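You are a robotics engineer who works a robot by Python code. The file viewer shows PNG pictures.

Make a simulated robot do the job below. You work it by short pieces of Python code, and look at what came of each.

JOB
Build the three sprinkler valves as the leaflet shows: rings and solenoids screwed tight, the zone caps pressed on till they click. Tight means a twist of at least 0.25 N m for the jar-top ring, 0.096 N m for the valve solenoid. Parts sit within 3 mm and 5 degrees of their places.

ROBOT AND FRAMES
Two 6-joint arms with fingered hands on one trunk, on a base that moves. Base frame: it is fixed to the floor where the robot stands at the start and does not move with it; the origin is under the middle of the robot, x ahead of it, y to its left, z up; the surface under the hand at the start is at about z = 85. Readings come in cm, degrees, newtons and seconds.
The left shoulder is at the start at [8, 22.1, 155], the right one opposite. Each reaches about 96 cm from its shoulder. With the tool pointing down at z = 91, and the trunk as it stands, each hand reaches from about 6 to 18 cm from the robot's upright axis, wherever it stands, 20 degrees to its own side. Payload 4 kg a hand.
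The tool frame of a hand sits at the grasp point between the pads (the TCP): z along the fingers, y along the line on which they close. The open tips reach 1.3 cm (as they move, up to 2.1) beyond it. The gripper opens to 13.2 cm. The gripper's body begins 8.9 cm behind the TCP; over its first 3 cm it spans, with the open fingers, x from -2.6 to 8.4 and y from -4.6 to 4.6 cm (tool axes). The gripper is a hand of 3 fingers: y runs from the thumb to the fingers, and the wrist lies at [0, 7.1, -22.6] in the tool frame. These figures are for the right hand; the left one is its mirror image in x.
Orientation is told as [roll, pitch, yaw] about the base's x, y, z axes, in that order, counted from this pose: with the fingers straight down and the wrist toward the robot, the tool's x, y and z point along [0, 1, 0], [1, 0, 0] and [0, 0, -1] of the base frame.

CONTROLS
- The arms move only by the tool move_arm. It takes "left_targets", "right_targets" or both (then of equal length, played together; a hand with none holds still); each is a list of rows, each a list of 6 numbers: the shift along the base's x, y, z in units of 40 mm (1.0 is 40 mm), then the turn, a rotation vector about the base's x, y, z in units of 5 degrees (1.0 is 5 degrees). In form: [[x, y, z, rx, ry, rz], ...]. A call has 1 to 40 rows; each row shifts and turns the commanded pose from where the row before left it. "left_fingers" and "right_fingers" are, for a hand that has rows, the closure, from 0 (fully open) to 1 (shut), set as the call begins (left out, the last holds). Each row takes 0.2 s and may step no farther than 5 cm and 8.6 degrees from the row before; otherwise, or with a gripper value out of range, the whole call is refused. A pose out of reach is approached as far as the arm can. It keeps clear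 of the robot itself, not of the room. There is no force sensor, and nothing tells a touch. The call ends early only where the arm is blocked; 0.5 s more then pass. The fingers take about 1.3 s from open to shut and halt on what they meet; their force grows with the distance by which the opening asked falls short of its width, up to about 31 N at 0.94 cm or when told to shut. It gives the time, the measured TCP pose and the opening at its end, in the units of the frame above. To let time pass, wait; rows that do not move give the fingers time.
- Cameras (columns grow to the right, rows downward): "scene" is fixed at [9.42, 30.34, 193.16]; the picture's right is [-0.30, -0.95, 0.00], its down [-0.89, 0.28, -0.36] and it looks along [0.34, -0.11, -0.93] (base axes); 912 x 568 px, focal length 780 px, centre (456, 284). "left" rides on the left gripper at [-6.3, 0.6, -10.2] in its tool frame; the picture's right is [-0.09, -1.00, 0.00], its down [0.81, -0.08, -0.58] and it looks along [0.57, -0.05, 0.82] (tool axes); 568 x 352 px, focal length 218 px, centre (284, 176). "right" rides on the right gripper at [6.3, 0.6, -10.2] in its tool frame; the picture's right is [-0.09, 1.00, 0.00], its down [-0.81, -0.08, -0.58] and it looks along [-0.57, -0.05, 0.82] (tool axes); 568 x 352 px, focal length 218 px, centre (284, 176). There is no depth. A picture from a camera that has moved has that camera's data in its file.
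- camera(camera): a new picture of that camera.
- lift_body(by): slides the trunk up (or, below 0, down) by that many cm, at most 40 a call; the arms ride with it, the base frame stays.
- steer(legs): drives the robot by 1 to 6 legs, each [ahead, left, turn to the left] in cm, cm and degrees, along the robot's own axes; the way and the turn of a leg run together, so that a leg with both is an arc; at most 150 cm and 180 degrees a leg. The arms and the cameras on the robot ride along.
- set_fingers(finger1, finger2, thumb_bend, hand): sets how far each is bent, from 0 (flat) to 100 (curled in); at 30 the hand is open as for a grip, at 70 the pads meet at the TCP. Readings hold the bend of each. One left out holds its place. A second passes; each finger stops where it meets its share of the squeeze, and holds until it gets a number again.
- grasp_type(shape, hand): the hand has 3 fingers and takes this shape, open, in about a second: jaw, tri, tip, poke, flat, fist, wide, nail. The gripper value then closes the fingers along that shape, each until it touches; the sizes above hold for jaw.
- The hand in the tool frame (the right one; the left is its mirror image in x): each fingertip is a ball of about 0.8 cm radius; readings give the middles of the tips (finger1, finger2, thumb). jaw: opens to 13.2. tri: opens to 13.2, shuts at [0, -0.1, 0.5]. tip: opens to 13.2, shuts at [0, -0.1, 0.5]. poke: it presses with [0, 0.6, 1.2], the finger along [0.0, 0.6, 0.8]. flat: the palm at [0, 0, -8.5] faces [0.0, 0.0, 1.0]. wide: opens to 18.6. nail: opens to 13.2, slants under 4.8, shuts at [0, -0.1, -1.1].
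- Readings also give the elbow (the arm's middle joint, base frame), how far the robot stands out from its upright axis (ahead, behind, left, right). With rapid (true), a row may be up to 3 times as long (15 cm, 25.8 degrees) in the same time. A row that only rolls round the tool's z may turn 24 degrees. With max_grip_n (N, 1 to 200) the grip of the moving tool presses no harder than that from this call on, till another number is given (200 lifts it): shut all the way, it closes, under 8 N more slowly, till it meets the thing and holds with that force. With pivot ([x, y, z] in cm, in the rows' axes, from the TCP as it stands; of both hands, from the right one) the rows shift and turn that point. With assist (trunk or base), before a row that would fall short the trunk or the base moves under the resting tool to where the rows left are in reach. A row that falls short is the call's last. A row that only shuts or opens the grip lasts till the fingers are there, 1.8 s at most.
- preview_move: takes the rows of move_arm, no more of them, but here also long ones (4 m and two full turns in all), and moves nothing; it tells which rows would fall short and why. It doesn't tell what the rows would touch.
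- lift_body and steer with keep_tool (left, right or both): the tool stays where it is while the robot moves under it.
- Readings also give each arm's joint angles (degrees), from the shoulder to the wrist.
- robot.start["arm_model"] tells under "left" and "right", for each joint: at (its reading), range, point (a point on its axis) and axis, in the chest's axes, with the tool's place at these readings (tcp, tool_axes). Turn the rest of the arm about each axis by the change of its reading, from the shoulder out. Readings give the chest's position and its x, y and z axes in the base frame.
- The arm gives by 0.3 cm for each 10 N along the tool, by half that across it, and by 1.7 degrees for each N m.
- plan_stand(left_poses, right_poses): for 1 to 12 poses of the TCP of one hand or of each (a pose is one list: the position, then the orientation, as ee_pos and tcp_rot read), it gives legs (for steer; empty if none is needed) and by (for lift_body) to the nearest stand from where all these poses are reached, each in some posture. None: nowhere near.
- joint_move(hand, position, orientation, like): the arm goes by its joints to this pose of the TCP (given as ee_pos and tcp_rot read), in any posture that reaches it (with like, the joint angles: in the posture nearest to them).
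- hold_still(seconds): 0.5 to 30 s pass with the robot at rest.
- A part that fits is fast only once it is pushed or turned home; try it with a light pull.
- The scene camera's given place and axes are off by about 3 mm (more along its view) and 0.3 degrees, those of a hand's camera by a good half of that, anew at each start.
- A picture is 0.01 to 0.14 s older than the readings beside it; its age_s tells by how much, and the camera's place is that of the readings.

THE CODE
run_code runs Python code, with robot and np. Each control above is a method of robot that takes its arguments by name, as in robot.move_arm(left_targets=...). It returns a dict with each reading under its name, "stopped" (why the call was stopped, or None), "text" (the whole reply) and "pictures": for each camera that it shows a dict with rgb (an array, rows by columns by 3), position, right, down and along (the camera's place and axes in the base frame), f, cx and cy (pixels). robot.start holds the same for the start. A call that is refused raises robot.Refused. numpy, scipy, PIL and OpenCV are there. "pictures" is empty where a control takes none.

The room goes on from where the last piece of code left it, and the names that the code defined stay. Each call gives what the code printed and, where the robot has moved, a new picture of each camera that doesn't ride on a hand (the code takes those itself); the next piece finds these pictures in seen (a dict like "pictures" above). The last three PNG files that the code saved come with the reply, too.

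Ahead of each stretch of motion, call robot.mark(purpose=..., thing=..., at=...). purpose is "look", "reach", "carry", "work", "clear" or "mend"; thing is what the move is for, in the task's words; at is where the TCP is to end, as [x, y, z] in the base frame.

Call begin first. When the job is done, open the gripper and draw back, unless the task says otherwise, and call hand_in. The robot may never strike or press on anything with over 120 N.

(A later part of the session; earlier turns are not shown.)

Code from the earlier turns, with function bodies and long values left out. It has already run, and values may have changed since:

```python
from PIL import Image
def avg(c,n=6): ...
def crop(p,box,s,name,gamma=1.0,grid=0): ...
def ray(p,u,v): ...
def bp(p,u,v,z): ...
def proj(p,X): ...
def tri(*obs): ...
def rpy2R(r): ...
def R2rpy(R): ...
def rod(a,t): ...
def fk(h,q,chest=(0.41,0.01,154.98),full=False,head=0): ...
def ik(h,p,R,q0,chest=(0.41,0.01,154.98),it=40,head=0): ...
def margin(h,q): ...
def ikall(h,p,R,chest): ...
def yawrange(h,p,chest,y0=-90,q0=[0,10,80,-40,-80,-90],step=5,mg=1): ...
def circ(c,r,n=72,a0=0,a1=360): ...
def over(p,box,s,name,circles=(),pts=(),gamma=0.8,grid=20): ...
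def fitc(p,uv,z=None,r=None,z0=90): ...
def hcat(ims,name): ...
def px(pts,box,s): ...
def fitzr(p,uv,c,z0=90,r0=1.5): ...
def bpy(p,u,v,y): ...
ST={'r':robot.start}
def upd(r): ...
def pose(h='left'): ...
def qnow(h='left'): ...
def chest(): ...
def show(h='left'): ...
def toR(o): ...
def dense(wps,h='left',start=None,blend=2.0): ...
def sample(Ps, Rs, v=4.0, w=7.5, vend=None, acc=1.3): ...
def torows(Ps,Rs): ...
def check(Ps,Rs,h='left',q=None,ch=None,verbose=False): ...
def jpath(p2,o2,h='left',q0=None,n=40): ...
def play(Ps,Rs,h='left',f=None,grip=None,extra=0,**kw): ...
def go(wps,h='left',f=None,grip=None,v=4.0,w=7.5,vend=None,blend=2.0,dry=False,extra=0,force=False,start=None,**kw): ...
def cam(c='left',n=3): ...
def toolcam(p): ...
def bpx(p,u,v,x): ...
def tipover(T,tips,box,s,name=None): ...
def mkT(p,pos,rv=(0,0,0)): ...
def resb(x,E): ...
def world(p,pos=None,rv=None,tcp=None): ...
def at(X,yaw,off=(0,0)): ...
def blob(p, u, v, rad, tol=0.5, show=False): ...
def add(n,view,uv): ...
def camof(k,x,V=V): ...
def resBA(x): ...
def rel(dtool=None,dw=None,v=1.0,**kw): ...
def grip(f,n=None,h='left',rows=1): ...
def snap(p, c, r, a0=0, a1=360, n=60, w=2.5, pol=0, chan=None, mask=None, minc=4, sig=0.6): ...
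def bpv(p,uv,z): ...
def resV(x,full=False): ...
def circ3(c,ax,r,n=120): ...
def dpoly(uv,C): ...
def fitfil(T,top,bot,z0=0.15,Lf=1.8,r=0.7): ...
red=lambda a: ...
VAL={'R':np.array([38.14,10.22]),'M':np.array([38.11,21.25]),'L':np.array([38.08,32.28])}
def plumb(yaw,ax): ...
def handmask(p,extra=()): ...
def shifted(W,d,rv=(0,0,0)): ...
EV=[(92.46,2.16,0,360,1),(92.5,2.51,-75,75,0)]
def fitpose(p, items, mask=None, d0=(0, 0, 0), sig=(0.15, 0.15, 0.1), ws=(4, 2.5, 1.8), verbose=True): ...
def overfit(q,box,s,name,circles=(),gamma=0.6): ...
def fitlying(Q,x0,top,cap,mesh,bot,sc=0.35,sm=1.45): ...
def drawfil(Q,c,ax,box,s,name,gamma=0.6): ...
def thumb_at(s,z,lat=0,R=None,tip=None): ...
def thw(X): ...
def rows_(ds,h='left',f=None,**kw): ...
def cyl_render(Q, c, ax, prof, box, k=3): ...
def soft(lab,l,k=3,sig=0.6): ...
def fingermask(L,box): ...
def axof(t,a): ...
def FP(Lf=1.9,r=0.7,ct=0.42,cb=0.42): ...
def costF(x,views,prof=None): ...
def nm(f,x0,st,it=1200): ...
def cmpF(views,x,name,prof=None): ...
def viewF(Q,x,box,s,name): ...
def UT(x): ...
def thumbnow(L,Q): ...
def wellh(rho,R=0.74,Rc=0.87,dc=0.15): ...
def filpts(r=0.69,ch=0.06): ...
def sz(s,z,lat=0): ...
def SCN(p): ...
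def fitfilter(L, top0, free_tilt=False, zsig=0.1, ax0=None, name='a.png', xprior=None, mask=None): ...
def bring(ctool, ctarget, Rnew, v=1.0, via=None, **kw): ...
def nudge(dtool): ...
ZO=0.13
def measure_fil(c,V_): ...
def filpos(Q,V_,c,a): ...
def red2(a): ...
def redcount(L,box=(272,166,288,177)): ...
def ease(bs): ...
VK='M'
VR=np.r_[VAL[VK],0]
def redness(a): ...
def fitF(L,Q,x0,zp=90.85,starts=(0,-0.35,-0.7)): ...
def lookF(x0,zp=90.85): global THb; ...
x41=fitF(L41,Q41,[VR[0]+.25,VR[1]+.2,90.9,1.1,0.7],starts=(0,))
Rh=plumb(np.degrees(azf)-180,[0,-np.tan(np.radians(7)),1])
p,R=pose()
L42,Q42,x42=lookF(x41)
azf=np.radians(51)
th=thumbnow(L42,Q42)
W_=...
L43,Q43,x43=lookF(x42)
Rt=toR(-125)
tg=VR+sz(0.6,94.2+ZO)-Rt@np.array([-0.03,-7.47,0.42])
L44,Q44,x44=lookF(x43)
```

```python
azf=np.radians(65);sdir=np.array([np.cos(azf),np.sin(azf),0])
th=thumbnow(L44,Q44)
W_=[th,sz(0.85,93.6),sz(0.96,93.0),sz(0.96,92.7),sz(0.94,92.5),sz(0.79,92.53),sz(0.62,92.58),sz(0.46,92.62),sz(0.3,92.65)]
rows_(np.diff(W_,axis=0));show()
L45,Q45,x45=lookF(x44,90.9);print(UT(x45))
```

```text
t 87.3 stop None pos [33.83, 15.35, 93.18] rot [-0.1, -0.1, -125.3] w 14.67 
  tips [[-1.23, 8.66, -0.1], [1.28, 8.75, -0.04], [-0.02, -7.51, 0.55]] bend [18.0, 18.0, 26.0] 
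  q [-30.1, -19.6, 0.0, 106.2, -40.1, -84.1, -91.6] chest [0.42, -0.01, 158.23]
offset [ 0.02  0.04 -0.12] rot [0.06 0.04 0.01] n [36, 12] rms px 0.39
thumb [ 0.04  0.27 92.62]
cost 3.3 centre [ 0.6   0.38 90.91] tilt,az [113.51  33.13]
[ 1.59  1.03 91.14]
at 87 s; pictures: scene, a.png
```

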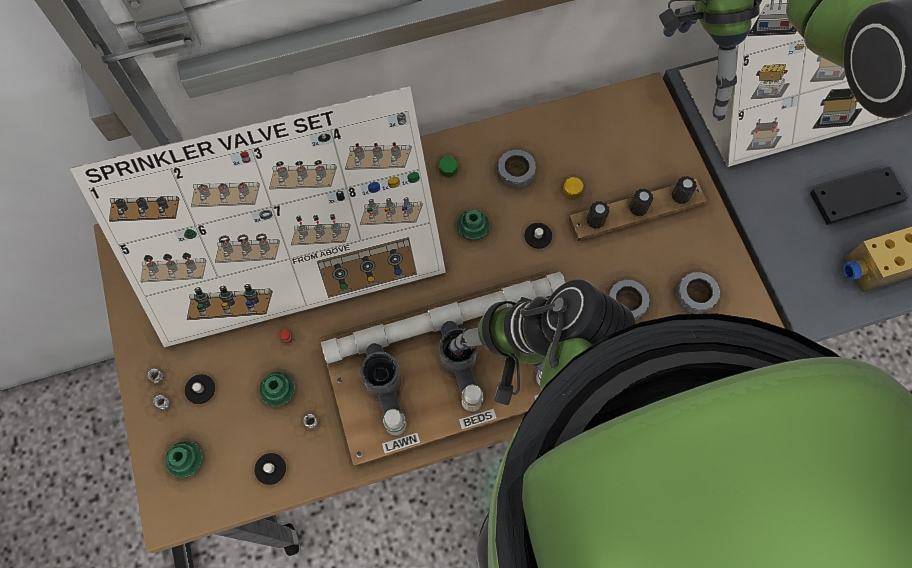

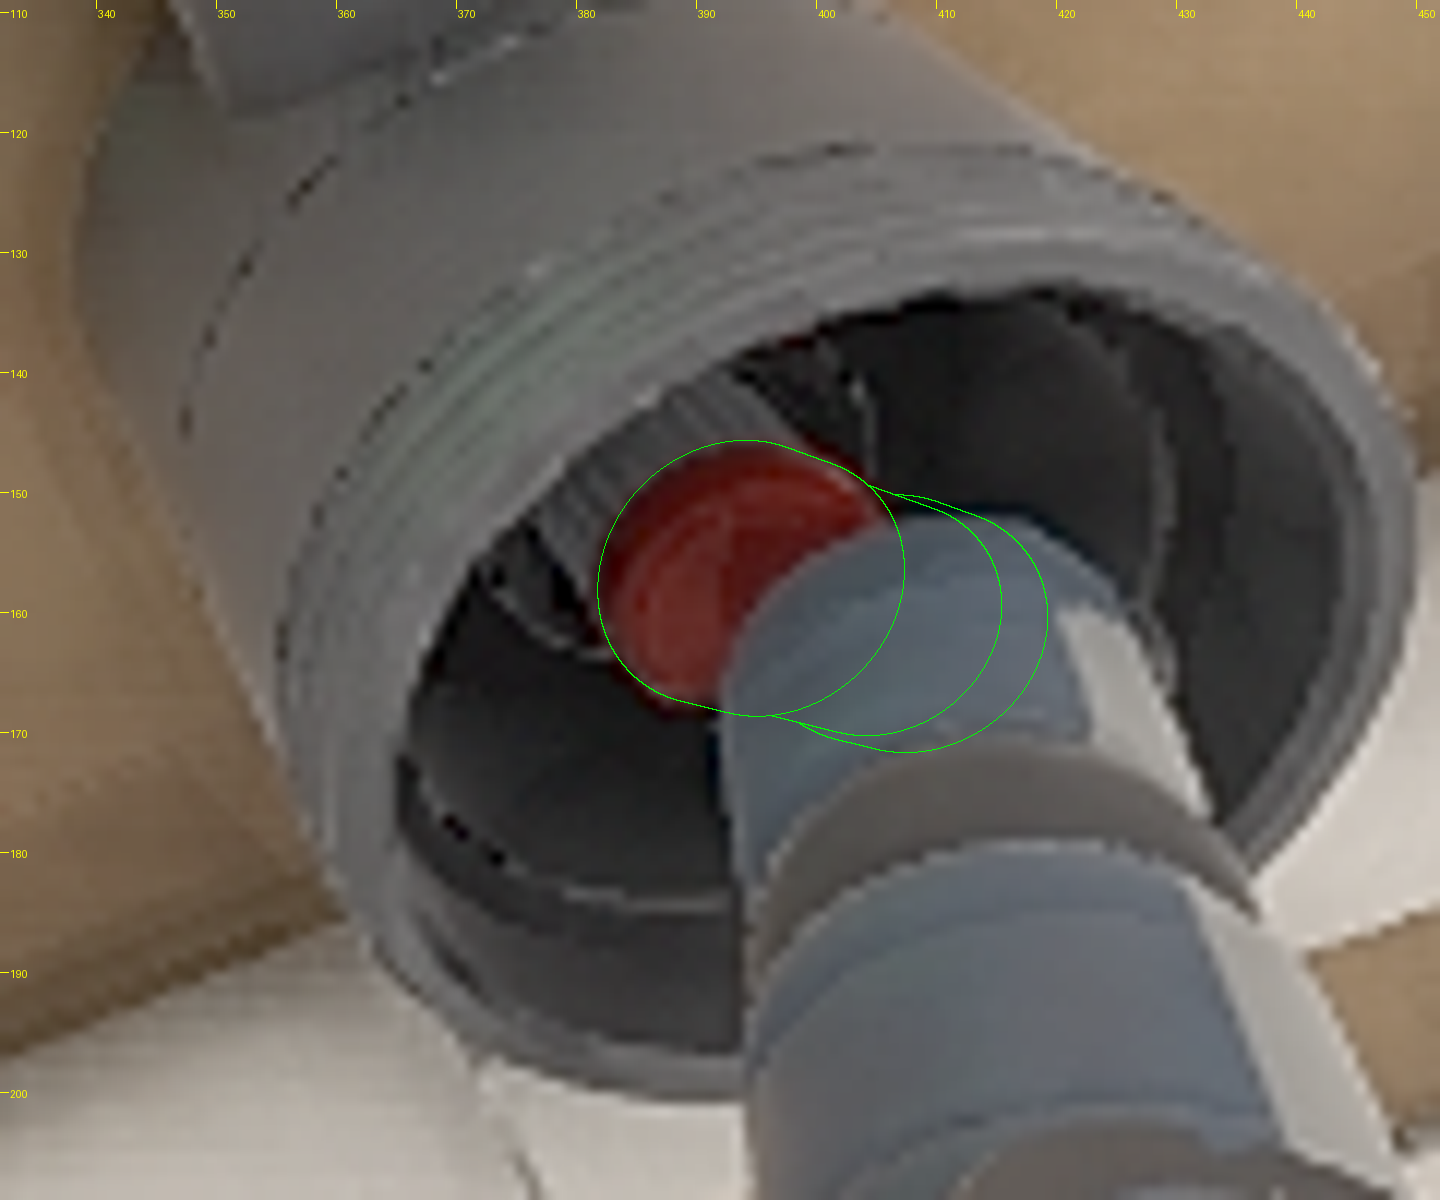

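```python
show()
```

```text
t 87.3 stop None pos [33.83, 15.35, 93.18] rot [-0.1, -0.1, -125.3] w 14.67 
  tips [[-1.23, 8.66, -0.1], [1.28, 8.75, -0.04], [-0.02, -7.51, 0.55]] bend [18.0, 18.0, 26.0] 
  q [-30.1, -19.6, 0.0, 106.2, -40.1, -84.1, -91.6] chest [0.42, -0.01, 158.23]
at 87 s; pictures: none, as the robot has not moved
```

```python
S=cam('scene',3);L=cam('left',4)
Image.fromarray(S['rgb']).resize((1824,1136),Image.BICUBIC).save('s.png')
Image.fromarray(L['rgb']).resize((1420,880),Image.BICUBIC).save('l.png')
Q=fitpose(L,[(VAL[VK],EV)],handmask(L))
print(thumbnow(L,Q))
uv=proj(Q,np.r_[VAL['M'],91.4]);print(uv)
u,v=uv.astype(int)
viewF(Q,np.r_[VAL['M'],90.5,0,0],(u-60,v-50,u+60,v+50),8,'f.png')
print(ST['r']['text'])
```

```text
offset [ 0.02  0.04 -0.12] rot [0.06 0.04 0.01] n [36, 12] rms px 0.38
[ 0.04  0.27 92.62]
[395.51 158.67]
time_s: 87.3
left_ee_pos: [33.83, 15.35, 93.18]
left_tcp_rot: [-0.1, -0.1, -125.3]
left_gripper_width: 14.67
left_shape: fingers
left_bend: [18.0, 18.0, 26.0]
left_fingertips: [[-1.23, 8.66, -0.1], [1.28, 8.75, -0.04], [-0.02, -7.51, 0.55]]
left_joint angles: [-30.1, -19.6, 0.0, 106.2, -40.1, -84.1, -91.6]
left_elbow: [0.29, 26.56, 121.75]
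right_ee_pos: [64.38, -22.33, 101.88]
right_tcp_rot: [0.0, 0.0, 0.1]
right_gripper_width: 13.19
right_shape: jaw
right_bend: [30.0, 30.0, 30.0]
right_fingertips: [[1.25, 7.44, 0.46], [-1.16, 7.38, 0.51], [-0.04, -7.48, 0.47]]
right_joint angles: [0.3, 49.2, 0.0, 26.6, -0.2, -115.9, -0.3]
right_elbow: [38.96, -22.37, 136.73]
left joints allow a turn about the tool's z of: [60.0, -50.0]
trunk travel left (down, up): [-83.6, 0.4]
robot x, y, heading: [0.02, -0.51, 0.1]
stands out: [76.9, 29.0, 33.5, 29.3]
chest position: [0.42, -0.01, 158.23]
chest axes: [[1.0, 0.0, -0.0023], [0.0, 1.0, 0.0001], [0.0023, -0.0001, 1.0]]
at 87 s; pictures: s.png, l.png, f.png
```

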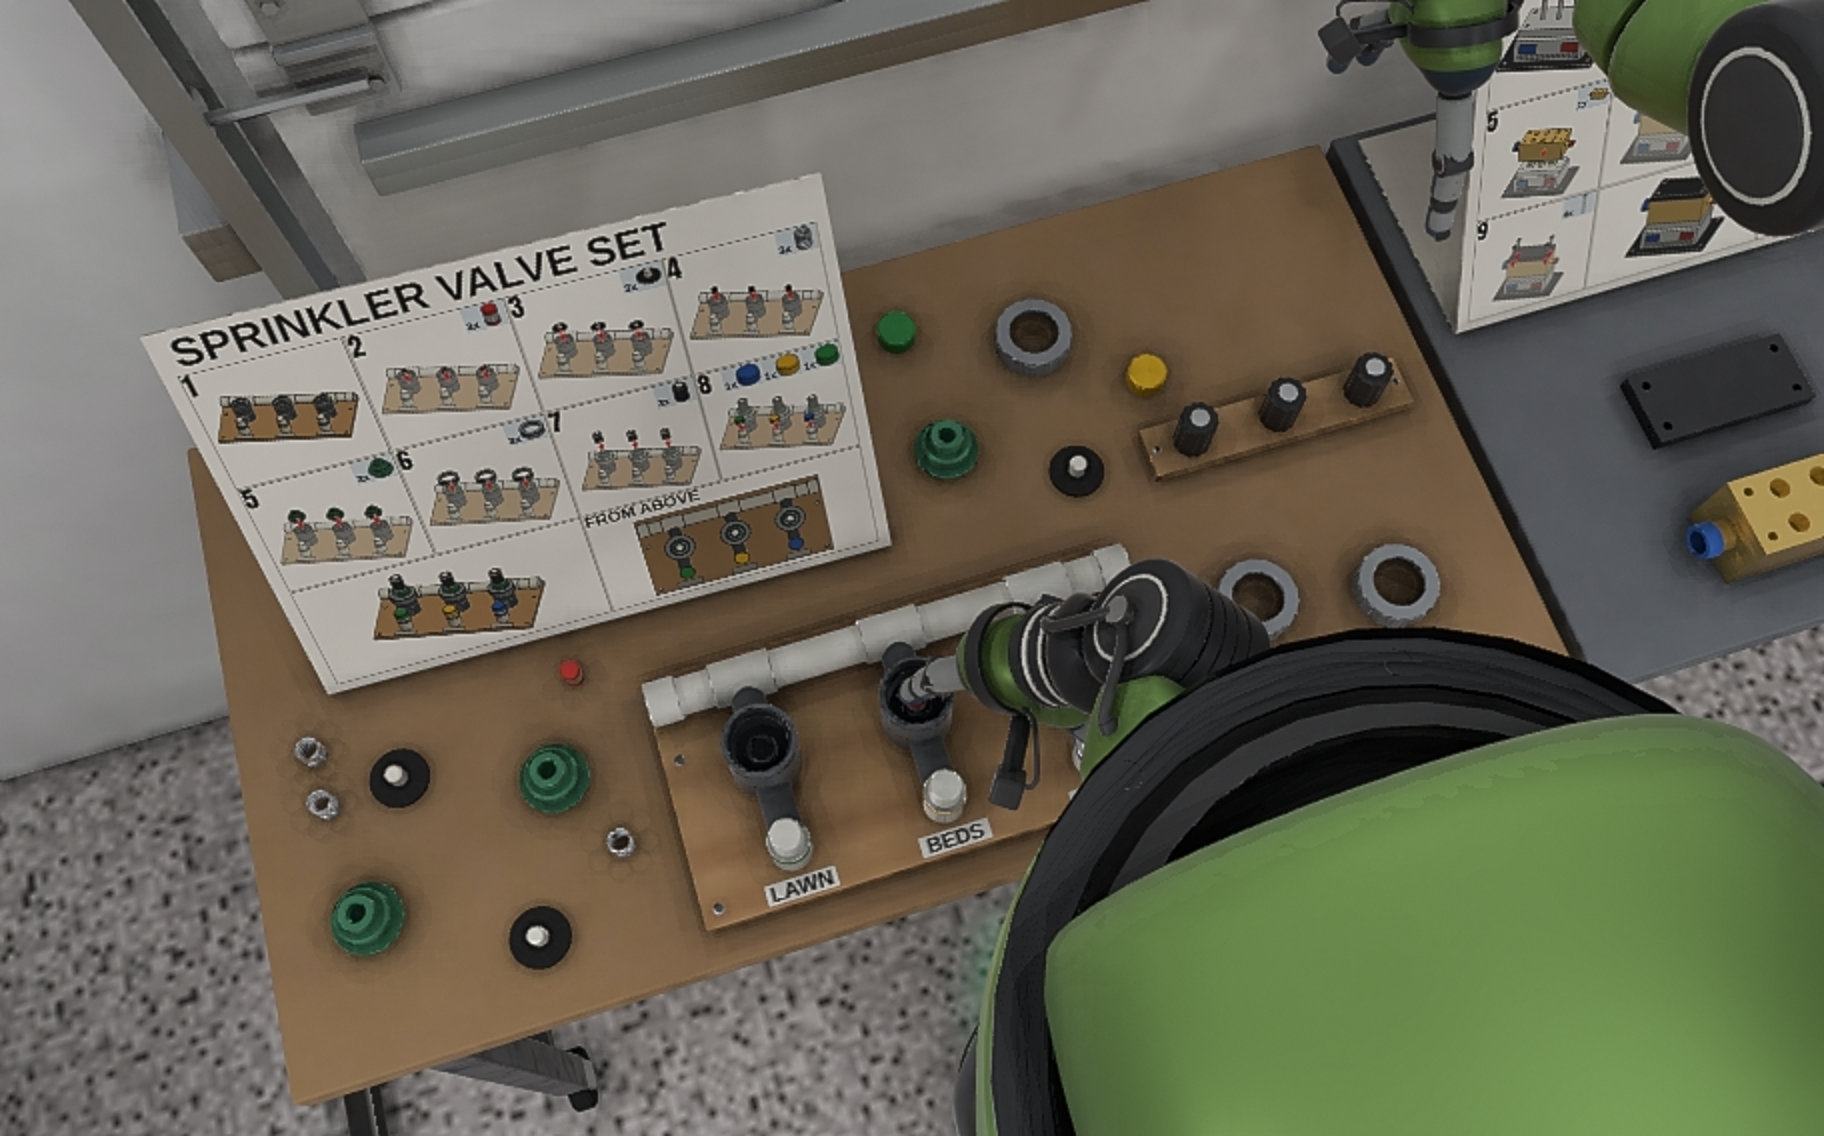

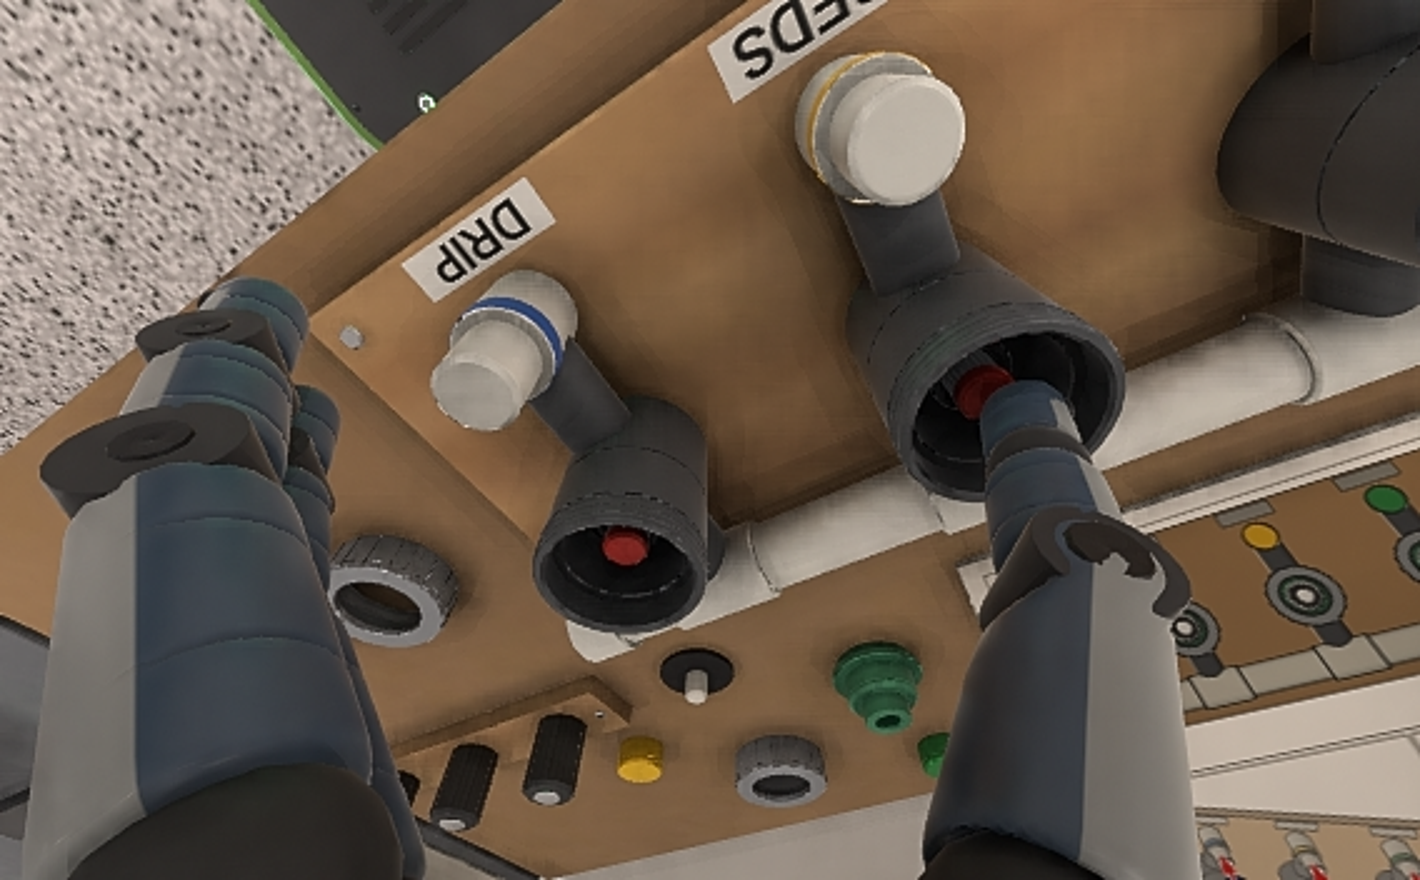

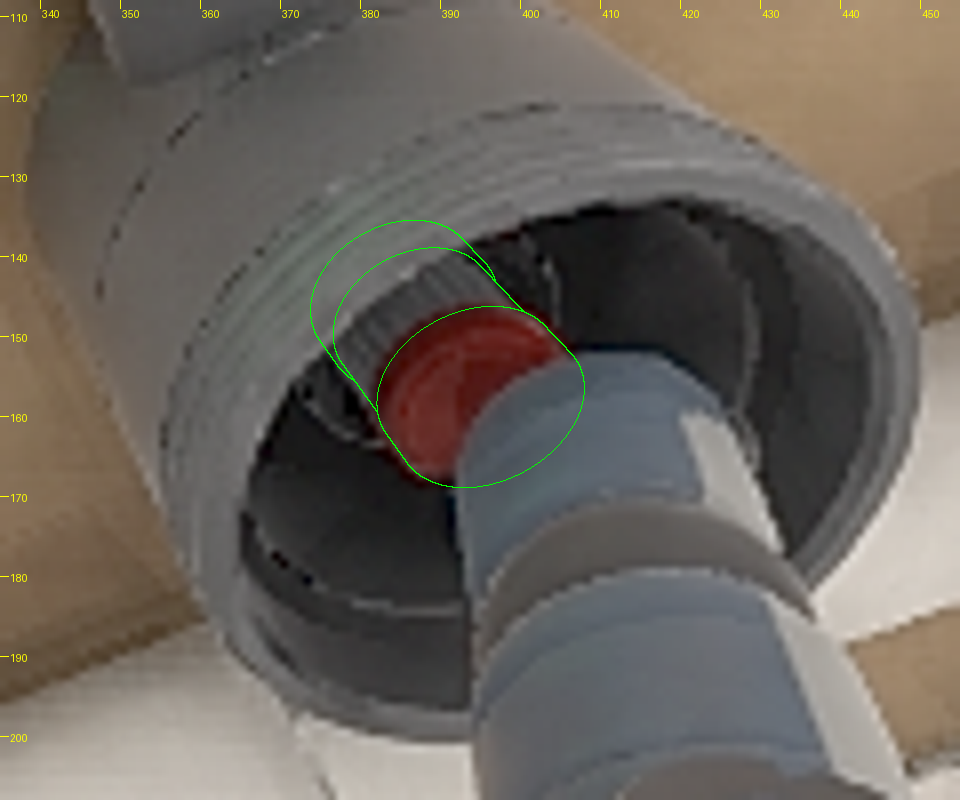

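```python
robot.mark(purpose='work',thing='filter (middle valve)',at=[33.8,15.1,92.65])
rows_([(-0.04,-0.27,-0.1),(0,0,-0.28),(0,0,-0.17),(0,0,0)])
show()
L=cam(n=3);Q=fitpose(L,[(VAL['M'],EV)],handmask(L));print(thumbnow(L,Q))
robot.mark(purpose='clear',thing='filter (middle valve)',at=[34,15.5,96])
p,R=pose()
go([(p+[0,0,3.2],R)],v=2.0,vend=1.5)
L=cam(n=3);Q=fitpose(L,[(VAL['M'],EV)],handmask(L))
u,v=proj(Q,np.r_[VAL['M'],91.4]).astype(int)
viewF(Q,np.r_[VAL['M'],90.4,0,0],(u-50,v-40,u+50,v+40),8,'f.png')
Rp=plumb(-75,[0,-np.tan(np.radians(3)),1])
F3=np.array([48.6,43.75,87.15])
tg=F3+[0,0,2.8]-Rp@np.array([0.6,-0.1,0.2])
print(tg,R2rpy(Rp))
p,R=pose()
go([([39,27,97.3],-105),([46.5,41.5,95.5],Rp),(tg,Rp)],dry=True)
```

```text
t 88.3 stop None pos [33.77, 15.01, 92.81] rot [-0.1, -0.1, -125.3] w 14.71 
  tips [[-1.23, 8.66, -0.1], [1.28, 8.75, -0.04], [-0.02, -7.54, 0.38]] bend [18.0, 18.0, 30.0] 
  q [-30.9, -19.4, 0.0, 105.3, -40.2, -84.0, -90.7] chest [0.42, -0.01, 158.23]
offset [-0.03  0.07 -0.18] rot [0.03 0.05 0.01] n [40, 11] rms px 0.38
[-0.07 -0.04 92.19]
offset [ 0.11  0.07 -0.02] rot [0.03 0.01 0.01] n [43, 15] rms px 0.27
[48.04 43.51 90.15] [  0.  -3. -75.]
[34.16 16.25 95.91] [  -0.09   -0.18 -123.26] [-28. -20. 111. -40. -87. -95.] 0.0
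[35.22 18.59 96.21] [  -0.08   -0.14 -119.28] [-22. -19. 111. -40. -87. -97.] 0.0
[36.74 21.98 96.65] [  -0.05   -0.08 -113.53] [-14. -17. 110. -39. -86. -99.] 0.0
[38.35 25.55 97.11] [  -0.02   -0.02 -107.46] [  -7.  -15.  109.  -39.  -86. -101.] 0.0
[40.08 29.08 97.04] [   0.1    -0.43 -100.69] [   0.  -11.  106.  -39.  -86. -101.] 0.0
[41.88 32.57 96.61] [  0.19  -1.15 -93.49] [   7.   -7.  101.  -38.  -87. -100.] 0.0
[43.68 36.05 96.18] [  0.19  -1.88 -86.28] [ 12.  -2.  96. -38. -88. -99.] 0.0
[45.43 39.43 95.76] [  0.1   -2.58 -79.28] [ 17.   3.  89. -37. -88. -96.] 0.0
[46.72 41.75 94.52] [  0.  -3. -75.] [ 19.   7.  82. -37. -87. -93.] 0.0
[47.39 42.66 92.42] [  0.  -3. -75.] [ 20.   9.  76. -37. -83. -91.] 0.0
[47.82 43.21 90.95] [  0.  -3. -75.] [ 21.  11.  72. -37. -81. -90.] 0.0
[48.04 43.51 90.15] [  0.  -3. -75.] [ 21.  12.  69. -38. -79. -89.] 0.0
check (np.float64(26.7), np.float64(0.0), array([ 21.,  12.,  69., -38., -79., -89.])) 12 rows
every row is in reach
left fingertips at the last pose, as now bent (base frame): [[49.3, 34.8, 90.8], [51.6, 35.4, 90.8], [46.2, 50.7, 89.4]]
at 90 s; pictures: scene, f.png
```

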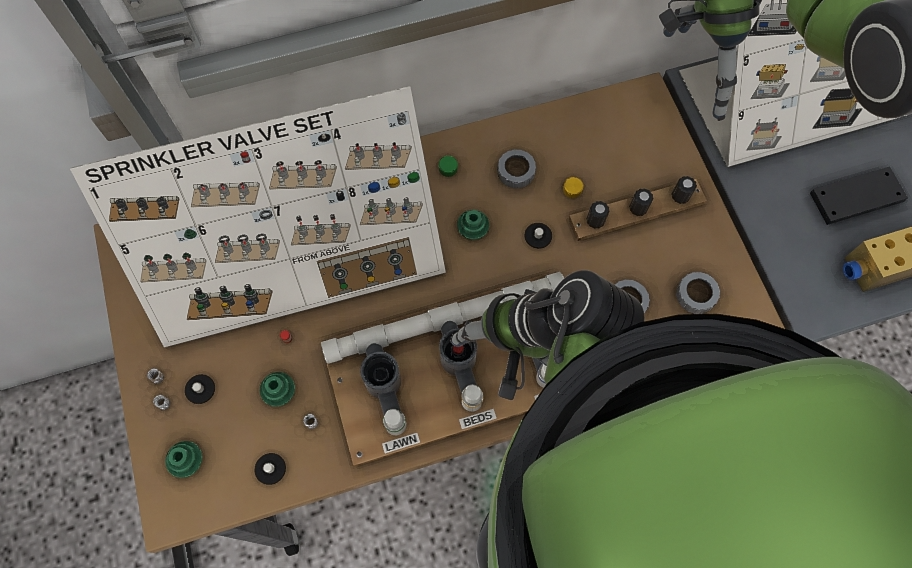

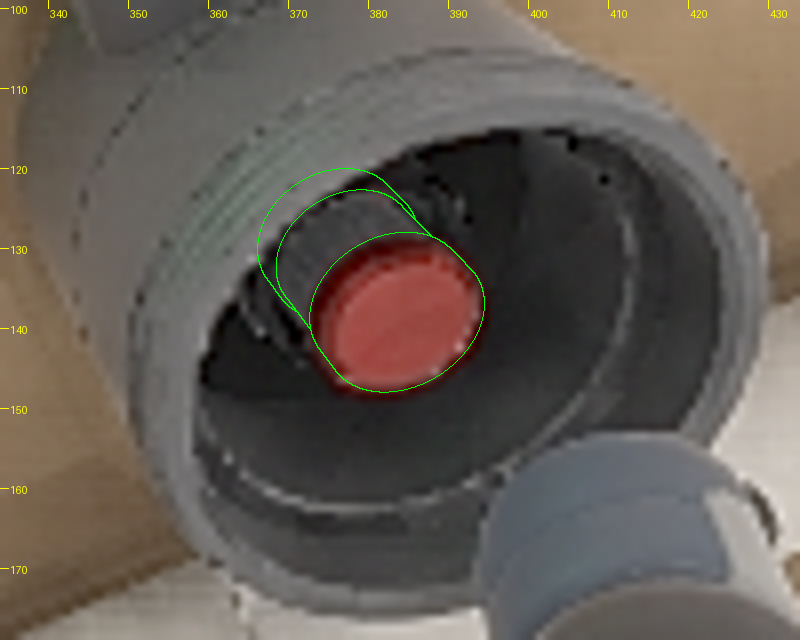

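```python
robot.mark(purpose='reach',thing='filter (left valve)',at=[48.0,43.5,87.6])
go([([39,27,97.3],-105),([46.5,41.5,95.5],Rp),(tg,Rp)],f=0.81)
upd(robot.set_fingers(finger1=45,finger2=64,thumb_bend=63.5,hand='left'))
show()
L=cam(n=5);Image.fromarray(L['rgb']).resize((1420,880),Image.BICUBIC).save('l.png')
c0=L['R'].T@(F3+[0,0,ZO]-L['tcp']);print(c0)
c,a=fitfilter(L,c0,zsig=0.1)
L3a=L
```

```text
t 93.4 stop None pos [48.1, 43.67, 90.11] rot [-0.2, -3.0, -75.2] w 5.46 
  tips [[-1.19, 4.8, 0.5], [1.19, 1.82, 0.51], [0.02, -2.06, 0.38]] bend [46.0, 64.0, 63.0] 
  q [20.8, 11.2, 0.0, 70.0, -37.5, -79.3, -89.4] chest [0.48, 0.01, 158.18]
[ 0.51 -0.1   2.83]
top [ 0.47 -0.33  2.92] foot [ 0.48 -0.44  4.91] lean [ 0.2 -3. ] cost 5.7
at 93 s; pictures: scene, l.png, a.png
```

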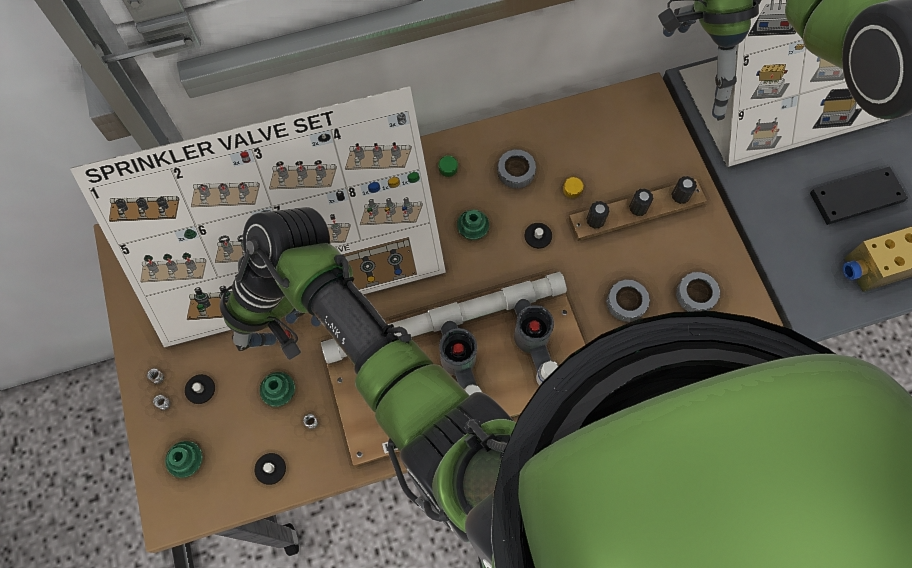

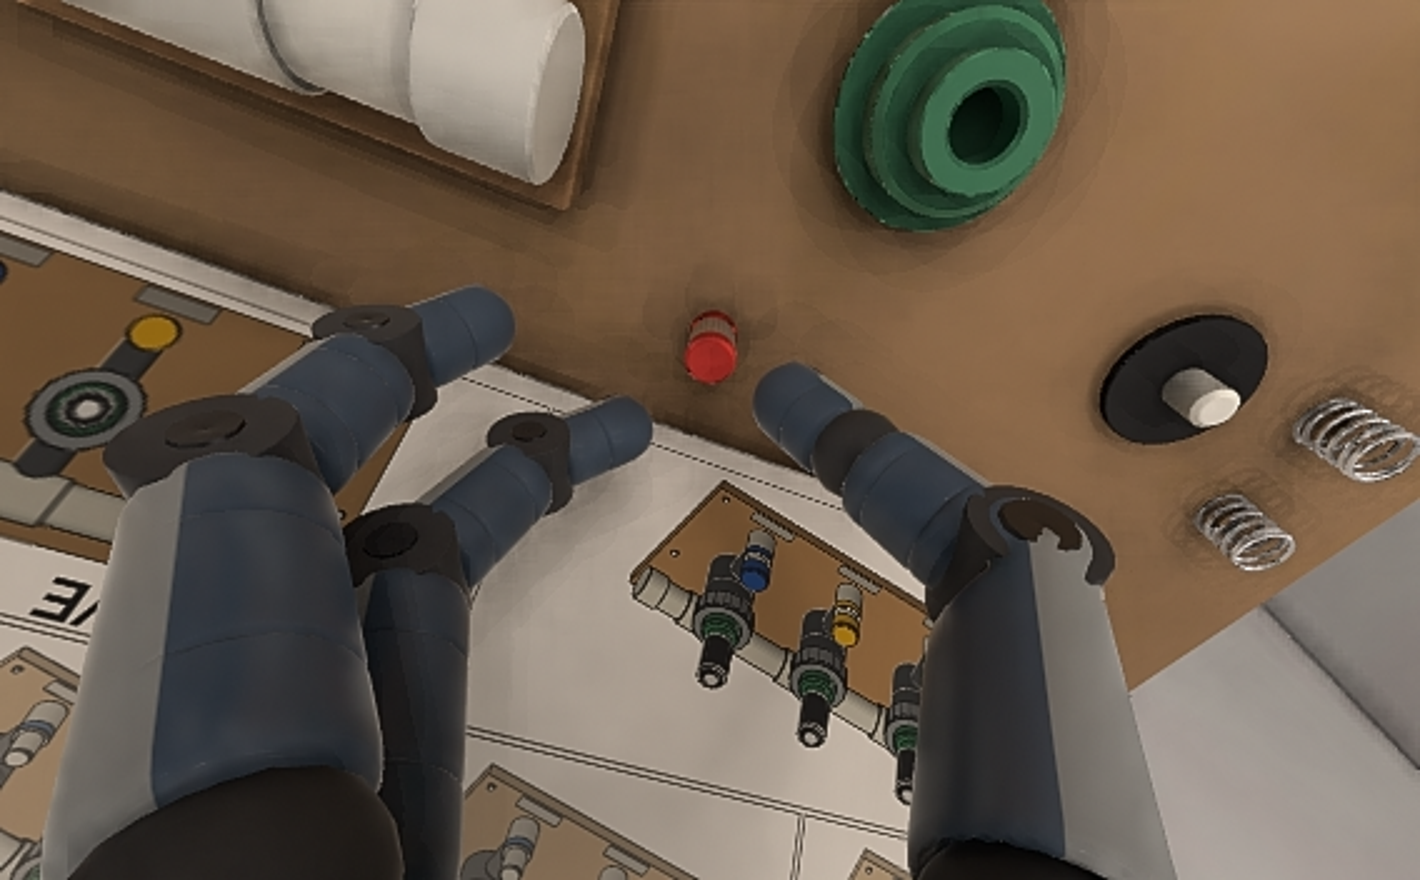

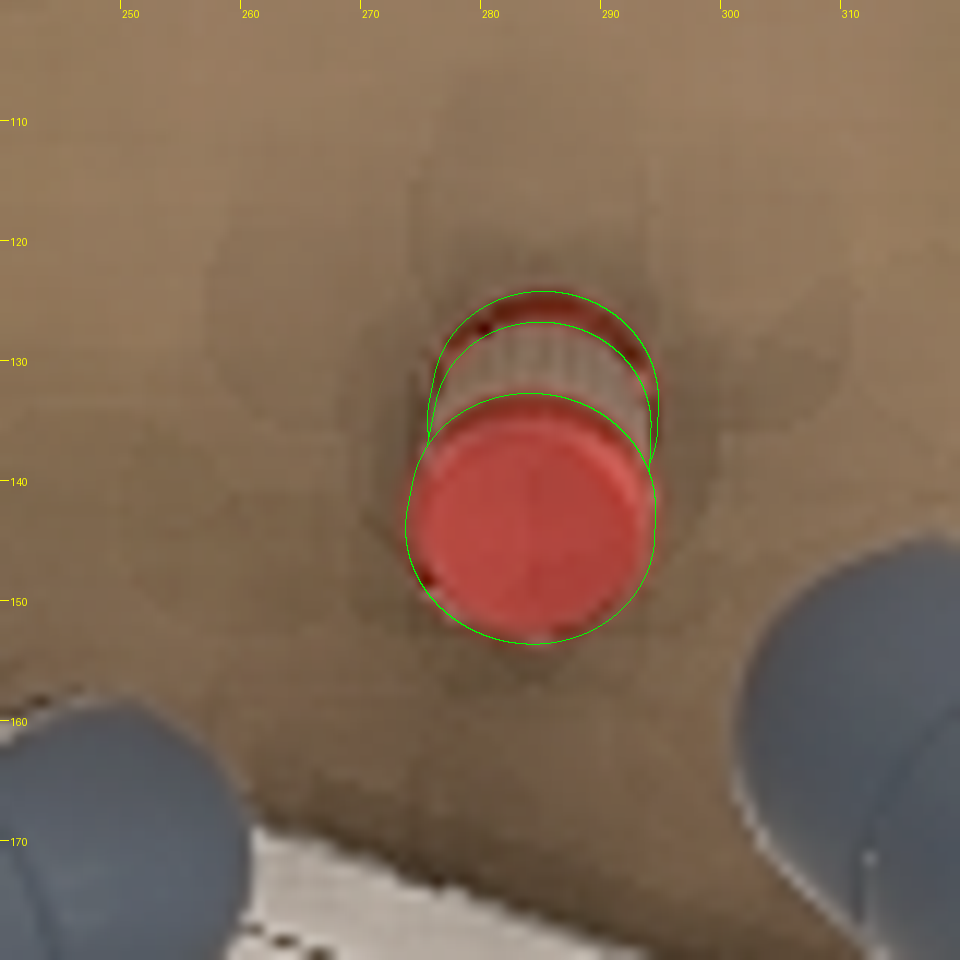

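```python
robot.mark(purpose='reach',thing='filter (left valve)',at=[48.0,43.8,87.65])
p,R=pose();d=R@(c-np.array([0.6,-0.08,0.48]));print(d)
rows_([d*[0.5,0.5,0.3],d*[0.5,0.5,0.35],d*[0,0,0.25],d*[0,0,0.1]])
show()
L=cam(n=5);c,a=fitfilter(L,[0.6,-0.08,0.48],zsig=0.1);L3b=L
print(L['tcp']+L['R']@c)
```

```text
[-0.16  0.09 -2.45]
t 94.6 stop None pos [48.1, 43.66, 87.84] rot [-0.2, -3.0, -75.2] w 5.57 
  tips [[-1.24, 4.93, 0.53], [1.19, 1.82, 0.51], [0.02, -2.06, 0.38]] bend [45.0, 64.0, 63.0] 
  q [21.0, 12.3, 0.0, 64.4, -38.1, -75.7, -86.7] chest [0.49, 0.01, 158.18]
top [ 0.63 -0.11  0.67] foot [ 0.63 -0.21  2.66] lean [ 0.2 -3. ] cost 8.9
[48.68 43.89 87.17]
at 95 s; pictures: scene, a.png
```

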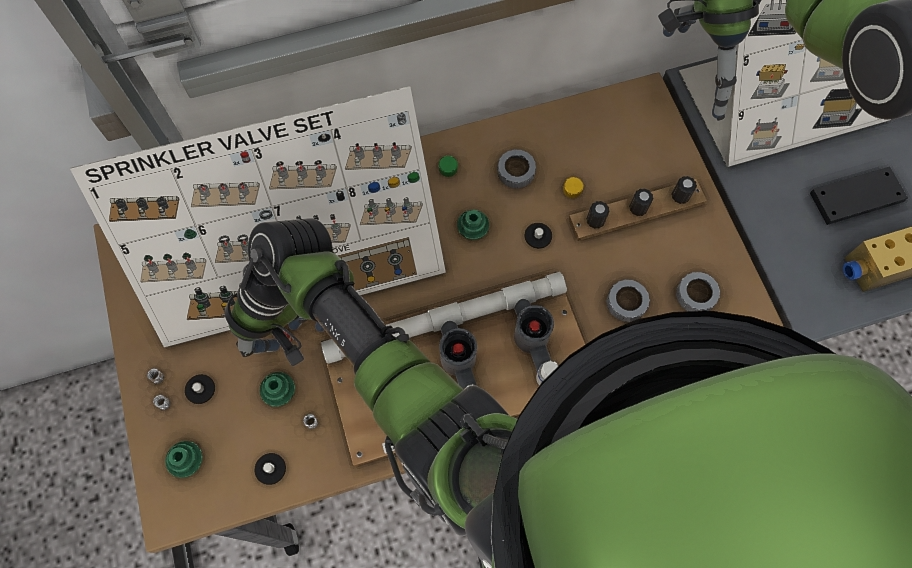

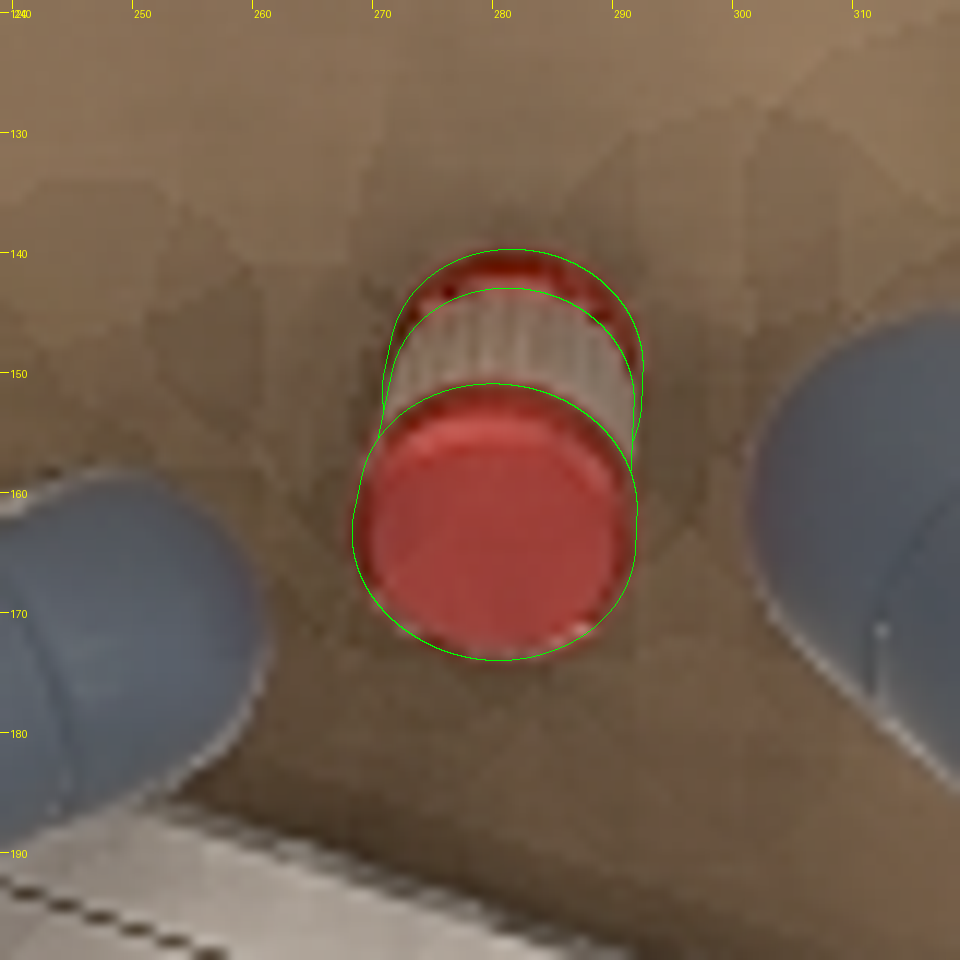

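```python
robot.mark(purpose='reach',thing='filter (left valve)',at=[48.1,43.7,87.68])
rows_([(0.02,0.02,-0.17)])
L=cam(n=5);c,a=fitfilter(L,[0.6,-0.08,0.5],zsig=0.1)
show()
upd(robot.set_fingers(finger2=68.7,thumb_bend=68.7,hand='left'));show()
L=cam(n=5);c,a=fitfilter(L,c,zsig=0.06,free_tilt=True)
```

```text
top [ 0.63 -0.06  0.55] foot [ 0.63 -0.16  2.55] lean [ 0.2 -3. ] cost 5.4
t 95.2 stop None pos [48.07, 43.7, 87.59] rot [-0.2, -3.0, -75.2] w 5.57 
  tips [[-1.24, 4.93, 0.53], [1.19, 1.82, 0.51], [0.02, -2.06, 0.38]] bend [45.0, 64.0, 63.0] 
  q [21.0, 12.5, 0.0, 63.7, -38.2, -75.3, -86.5] chest [0.48, 0.01, 158.18]
t 96.3 stop None pos [48.07, 43.71, 87.62] rot [-0.2, -3.0, -75.2] w 4.67 
  tips [[-1.24, 4.93, 0.53], [1.21, 1.16, 0.66], [0.0, -1.14, 0.48]] bend [45.0, 67.0, 69.0] 
  q [21.0, 12.5, 0.0, 63.8, -38.2, -75.3, -86.5] chest [0.47, 0.01, 158.18]
top [0.64 0.08 0.63] foot [ 0.64 -0.11  2.62] lean [-0.24 -5.42] cost 39.7
at 96 s; pictures: scene, a.png
```

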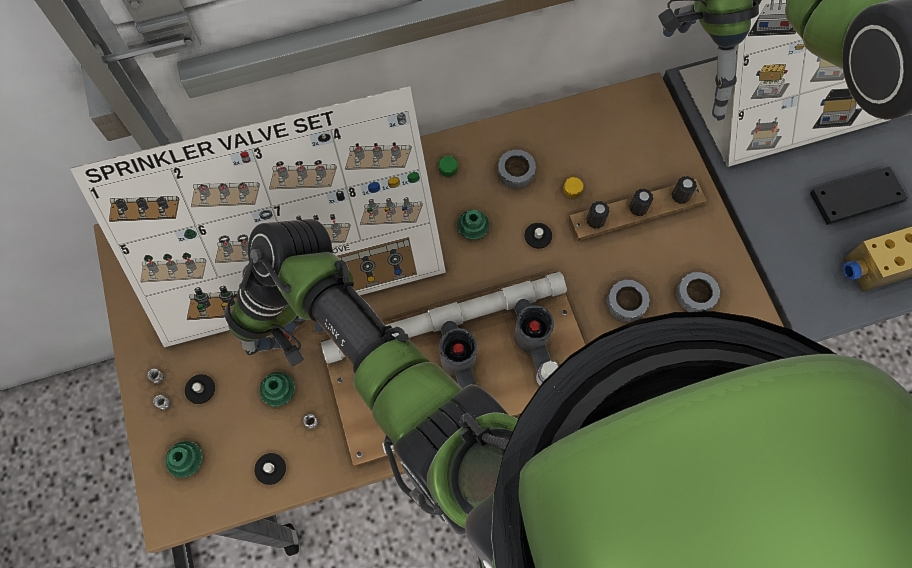

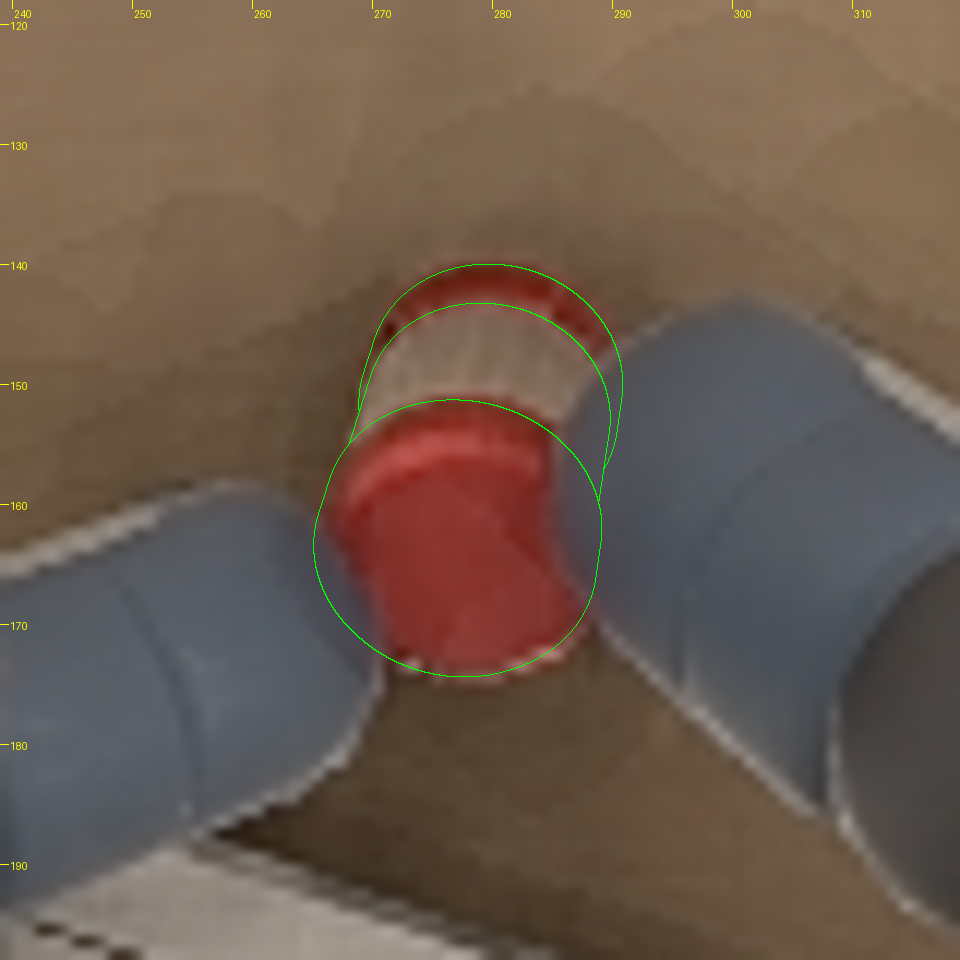

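```python
robot.mark(purpose='carry',thing='filter (left valve)',at=[37.5,32.1,93.5])
rows_([(0,0,0.25),(0,0,0.45),(0,0,0.3)]);show()
L=cam(n=5);c1,a1=fitfilter(L,c,zsig=0.06,free_tilt=True,ax0=a)
```

```text
t 97.3 stop None pos [48.0, 43.71, 88.62] rot [-0.1, -3.0, -75.2] w 4.66 
  tips [[-1.24, 4.93, 0.53], [1.21, 1.16, 0.66], [0.0, -1.07, 0.4]] bend [45.0, 67.0, 69.0] 
  q [21.1, 11.9, 0.0, 66.2, -37.9, -76.7, -87.6] chest [0.47, 0.01, 158.18]
top [0.68 0.1  0.68] foot [ 0.59 -0.22  2.66] lean [-2.86 -9.03] cost 42.6
at 97 s; pictures: scene, a.png
```

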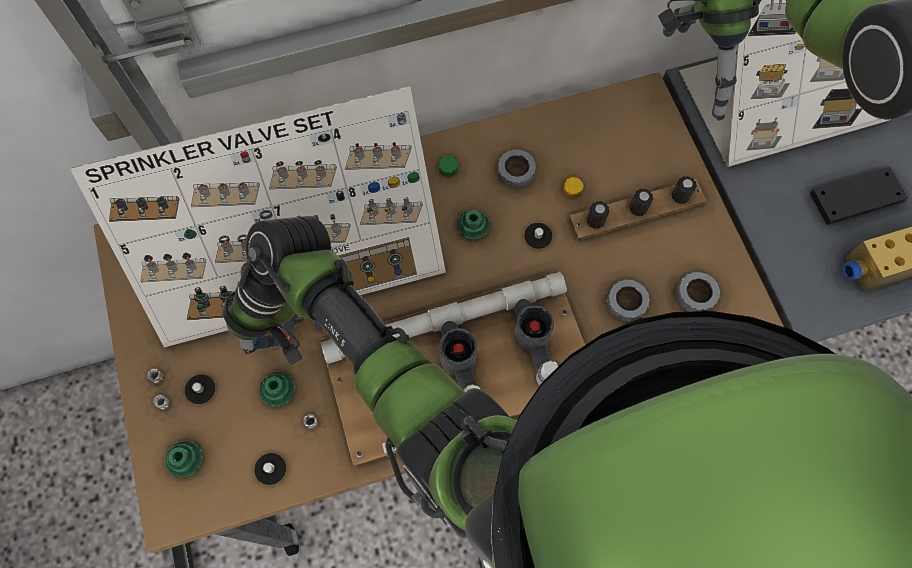

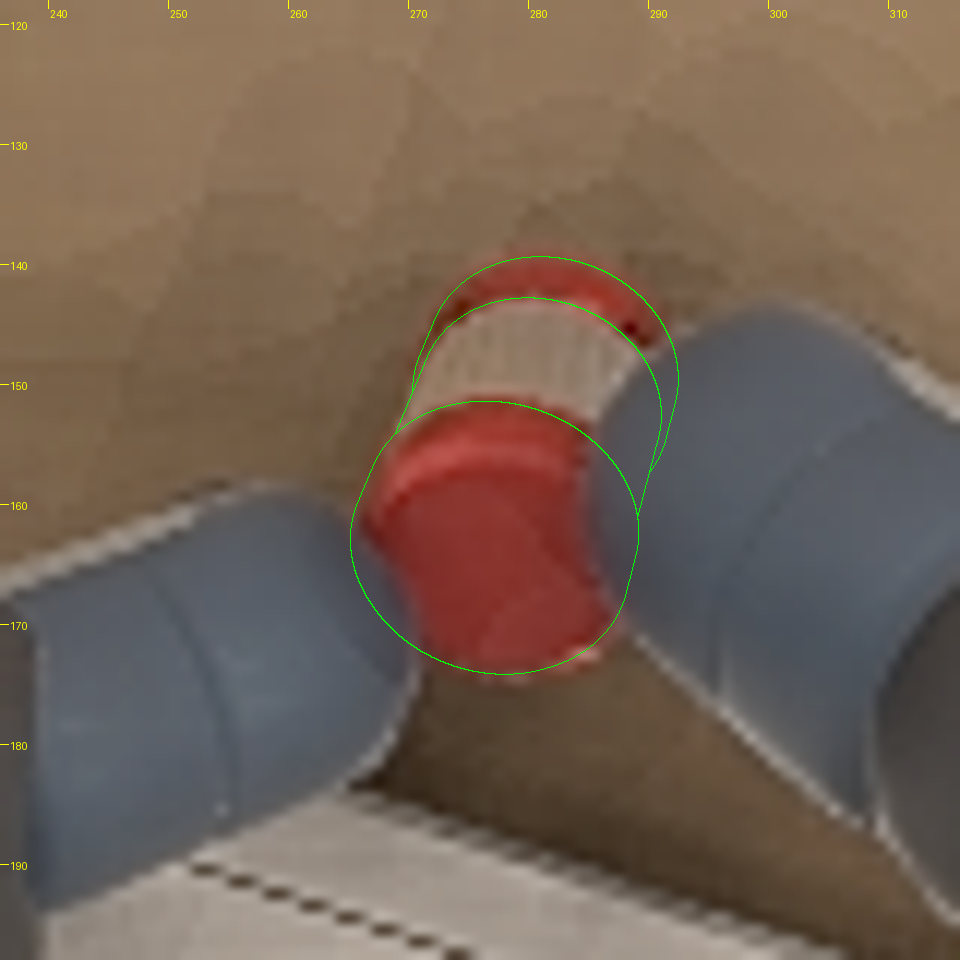

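```python
upd(robot.hold_still(seconds=1.5));show()
L=cam(n=5);c2,a2=fitfilter(L,c1,zsig=0.06,free_tilt=True,ax0=a1)
```

```text
t 98.8 stop None pos [48.01, 43.71, 88.63] rot [-0.2, -3.0, -75.2] w 4.66 
  tips [[-1.24, 4.93, 0.53], [1.21, 1.16, 0.66], [0.0, -1.07, 0.4]] bend [45.0, 67.0, 69.0] 
  q [21.1, 11.9, 0.0, 66.2, -37.9, -76.7, -87.7] chest [0.48, 0.01, 158.18]
top [0.69 0.08 0.7 ] foot [ 0.59 -0.22  2.68] lean [-2.77 -8.68] cost 36.1
at 99 s; pictures: scene, a.png
```

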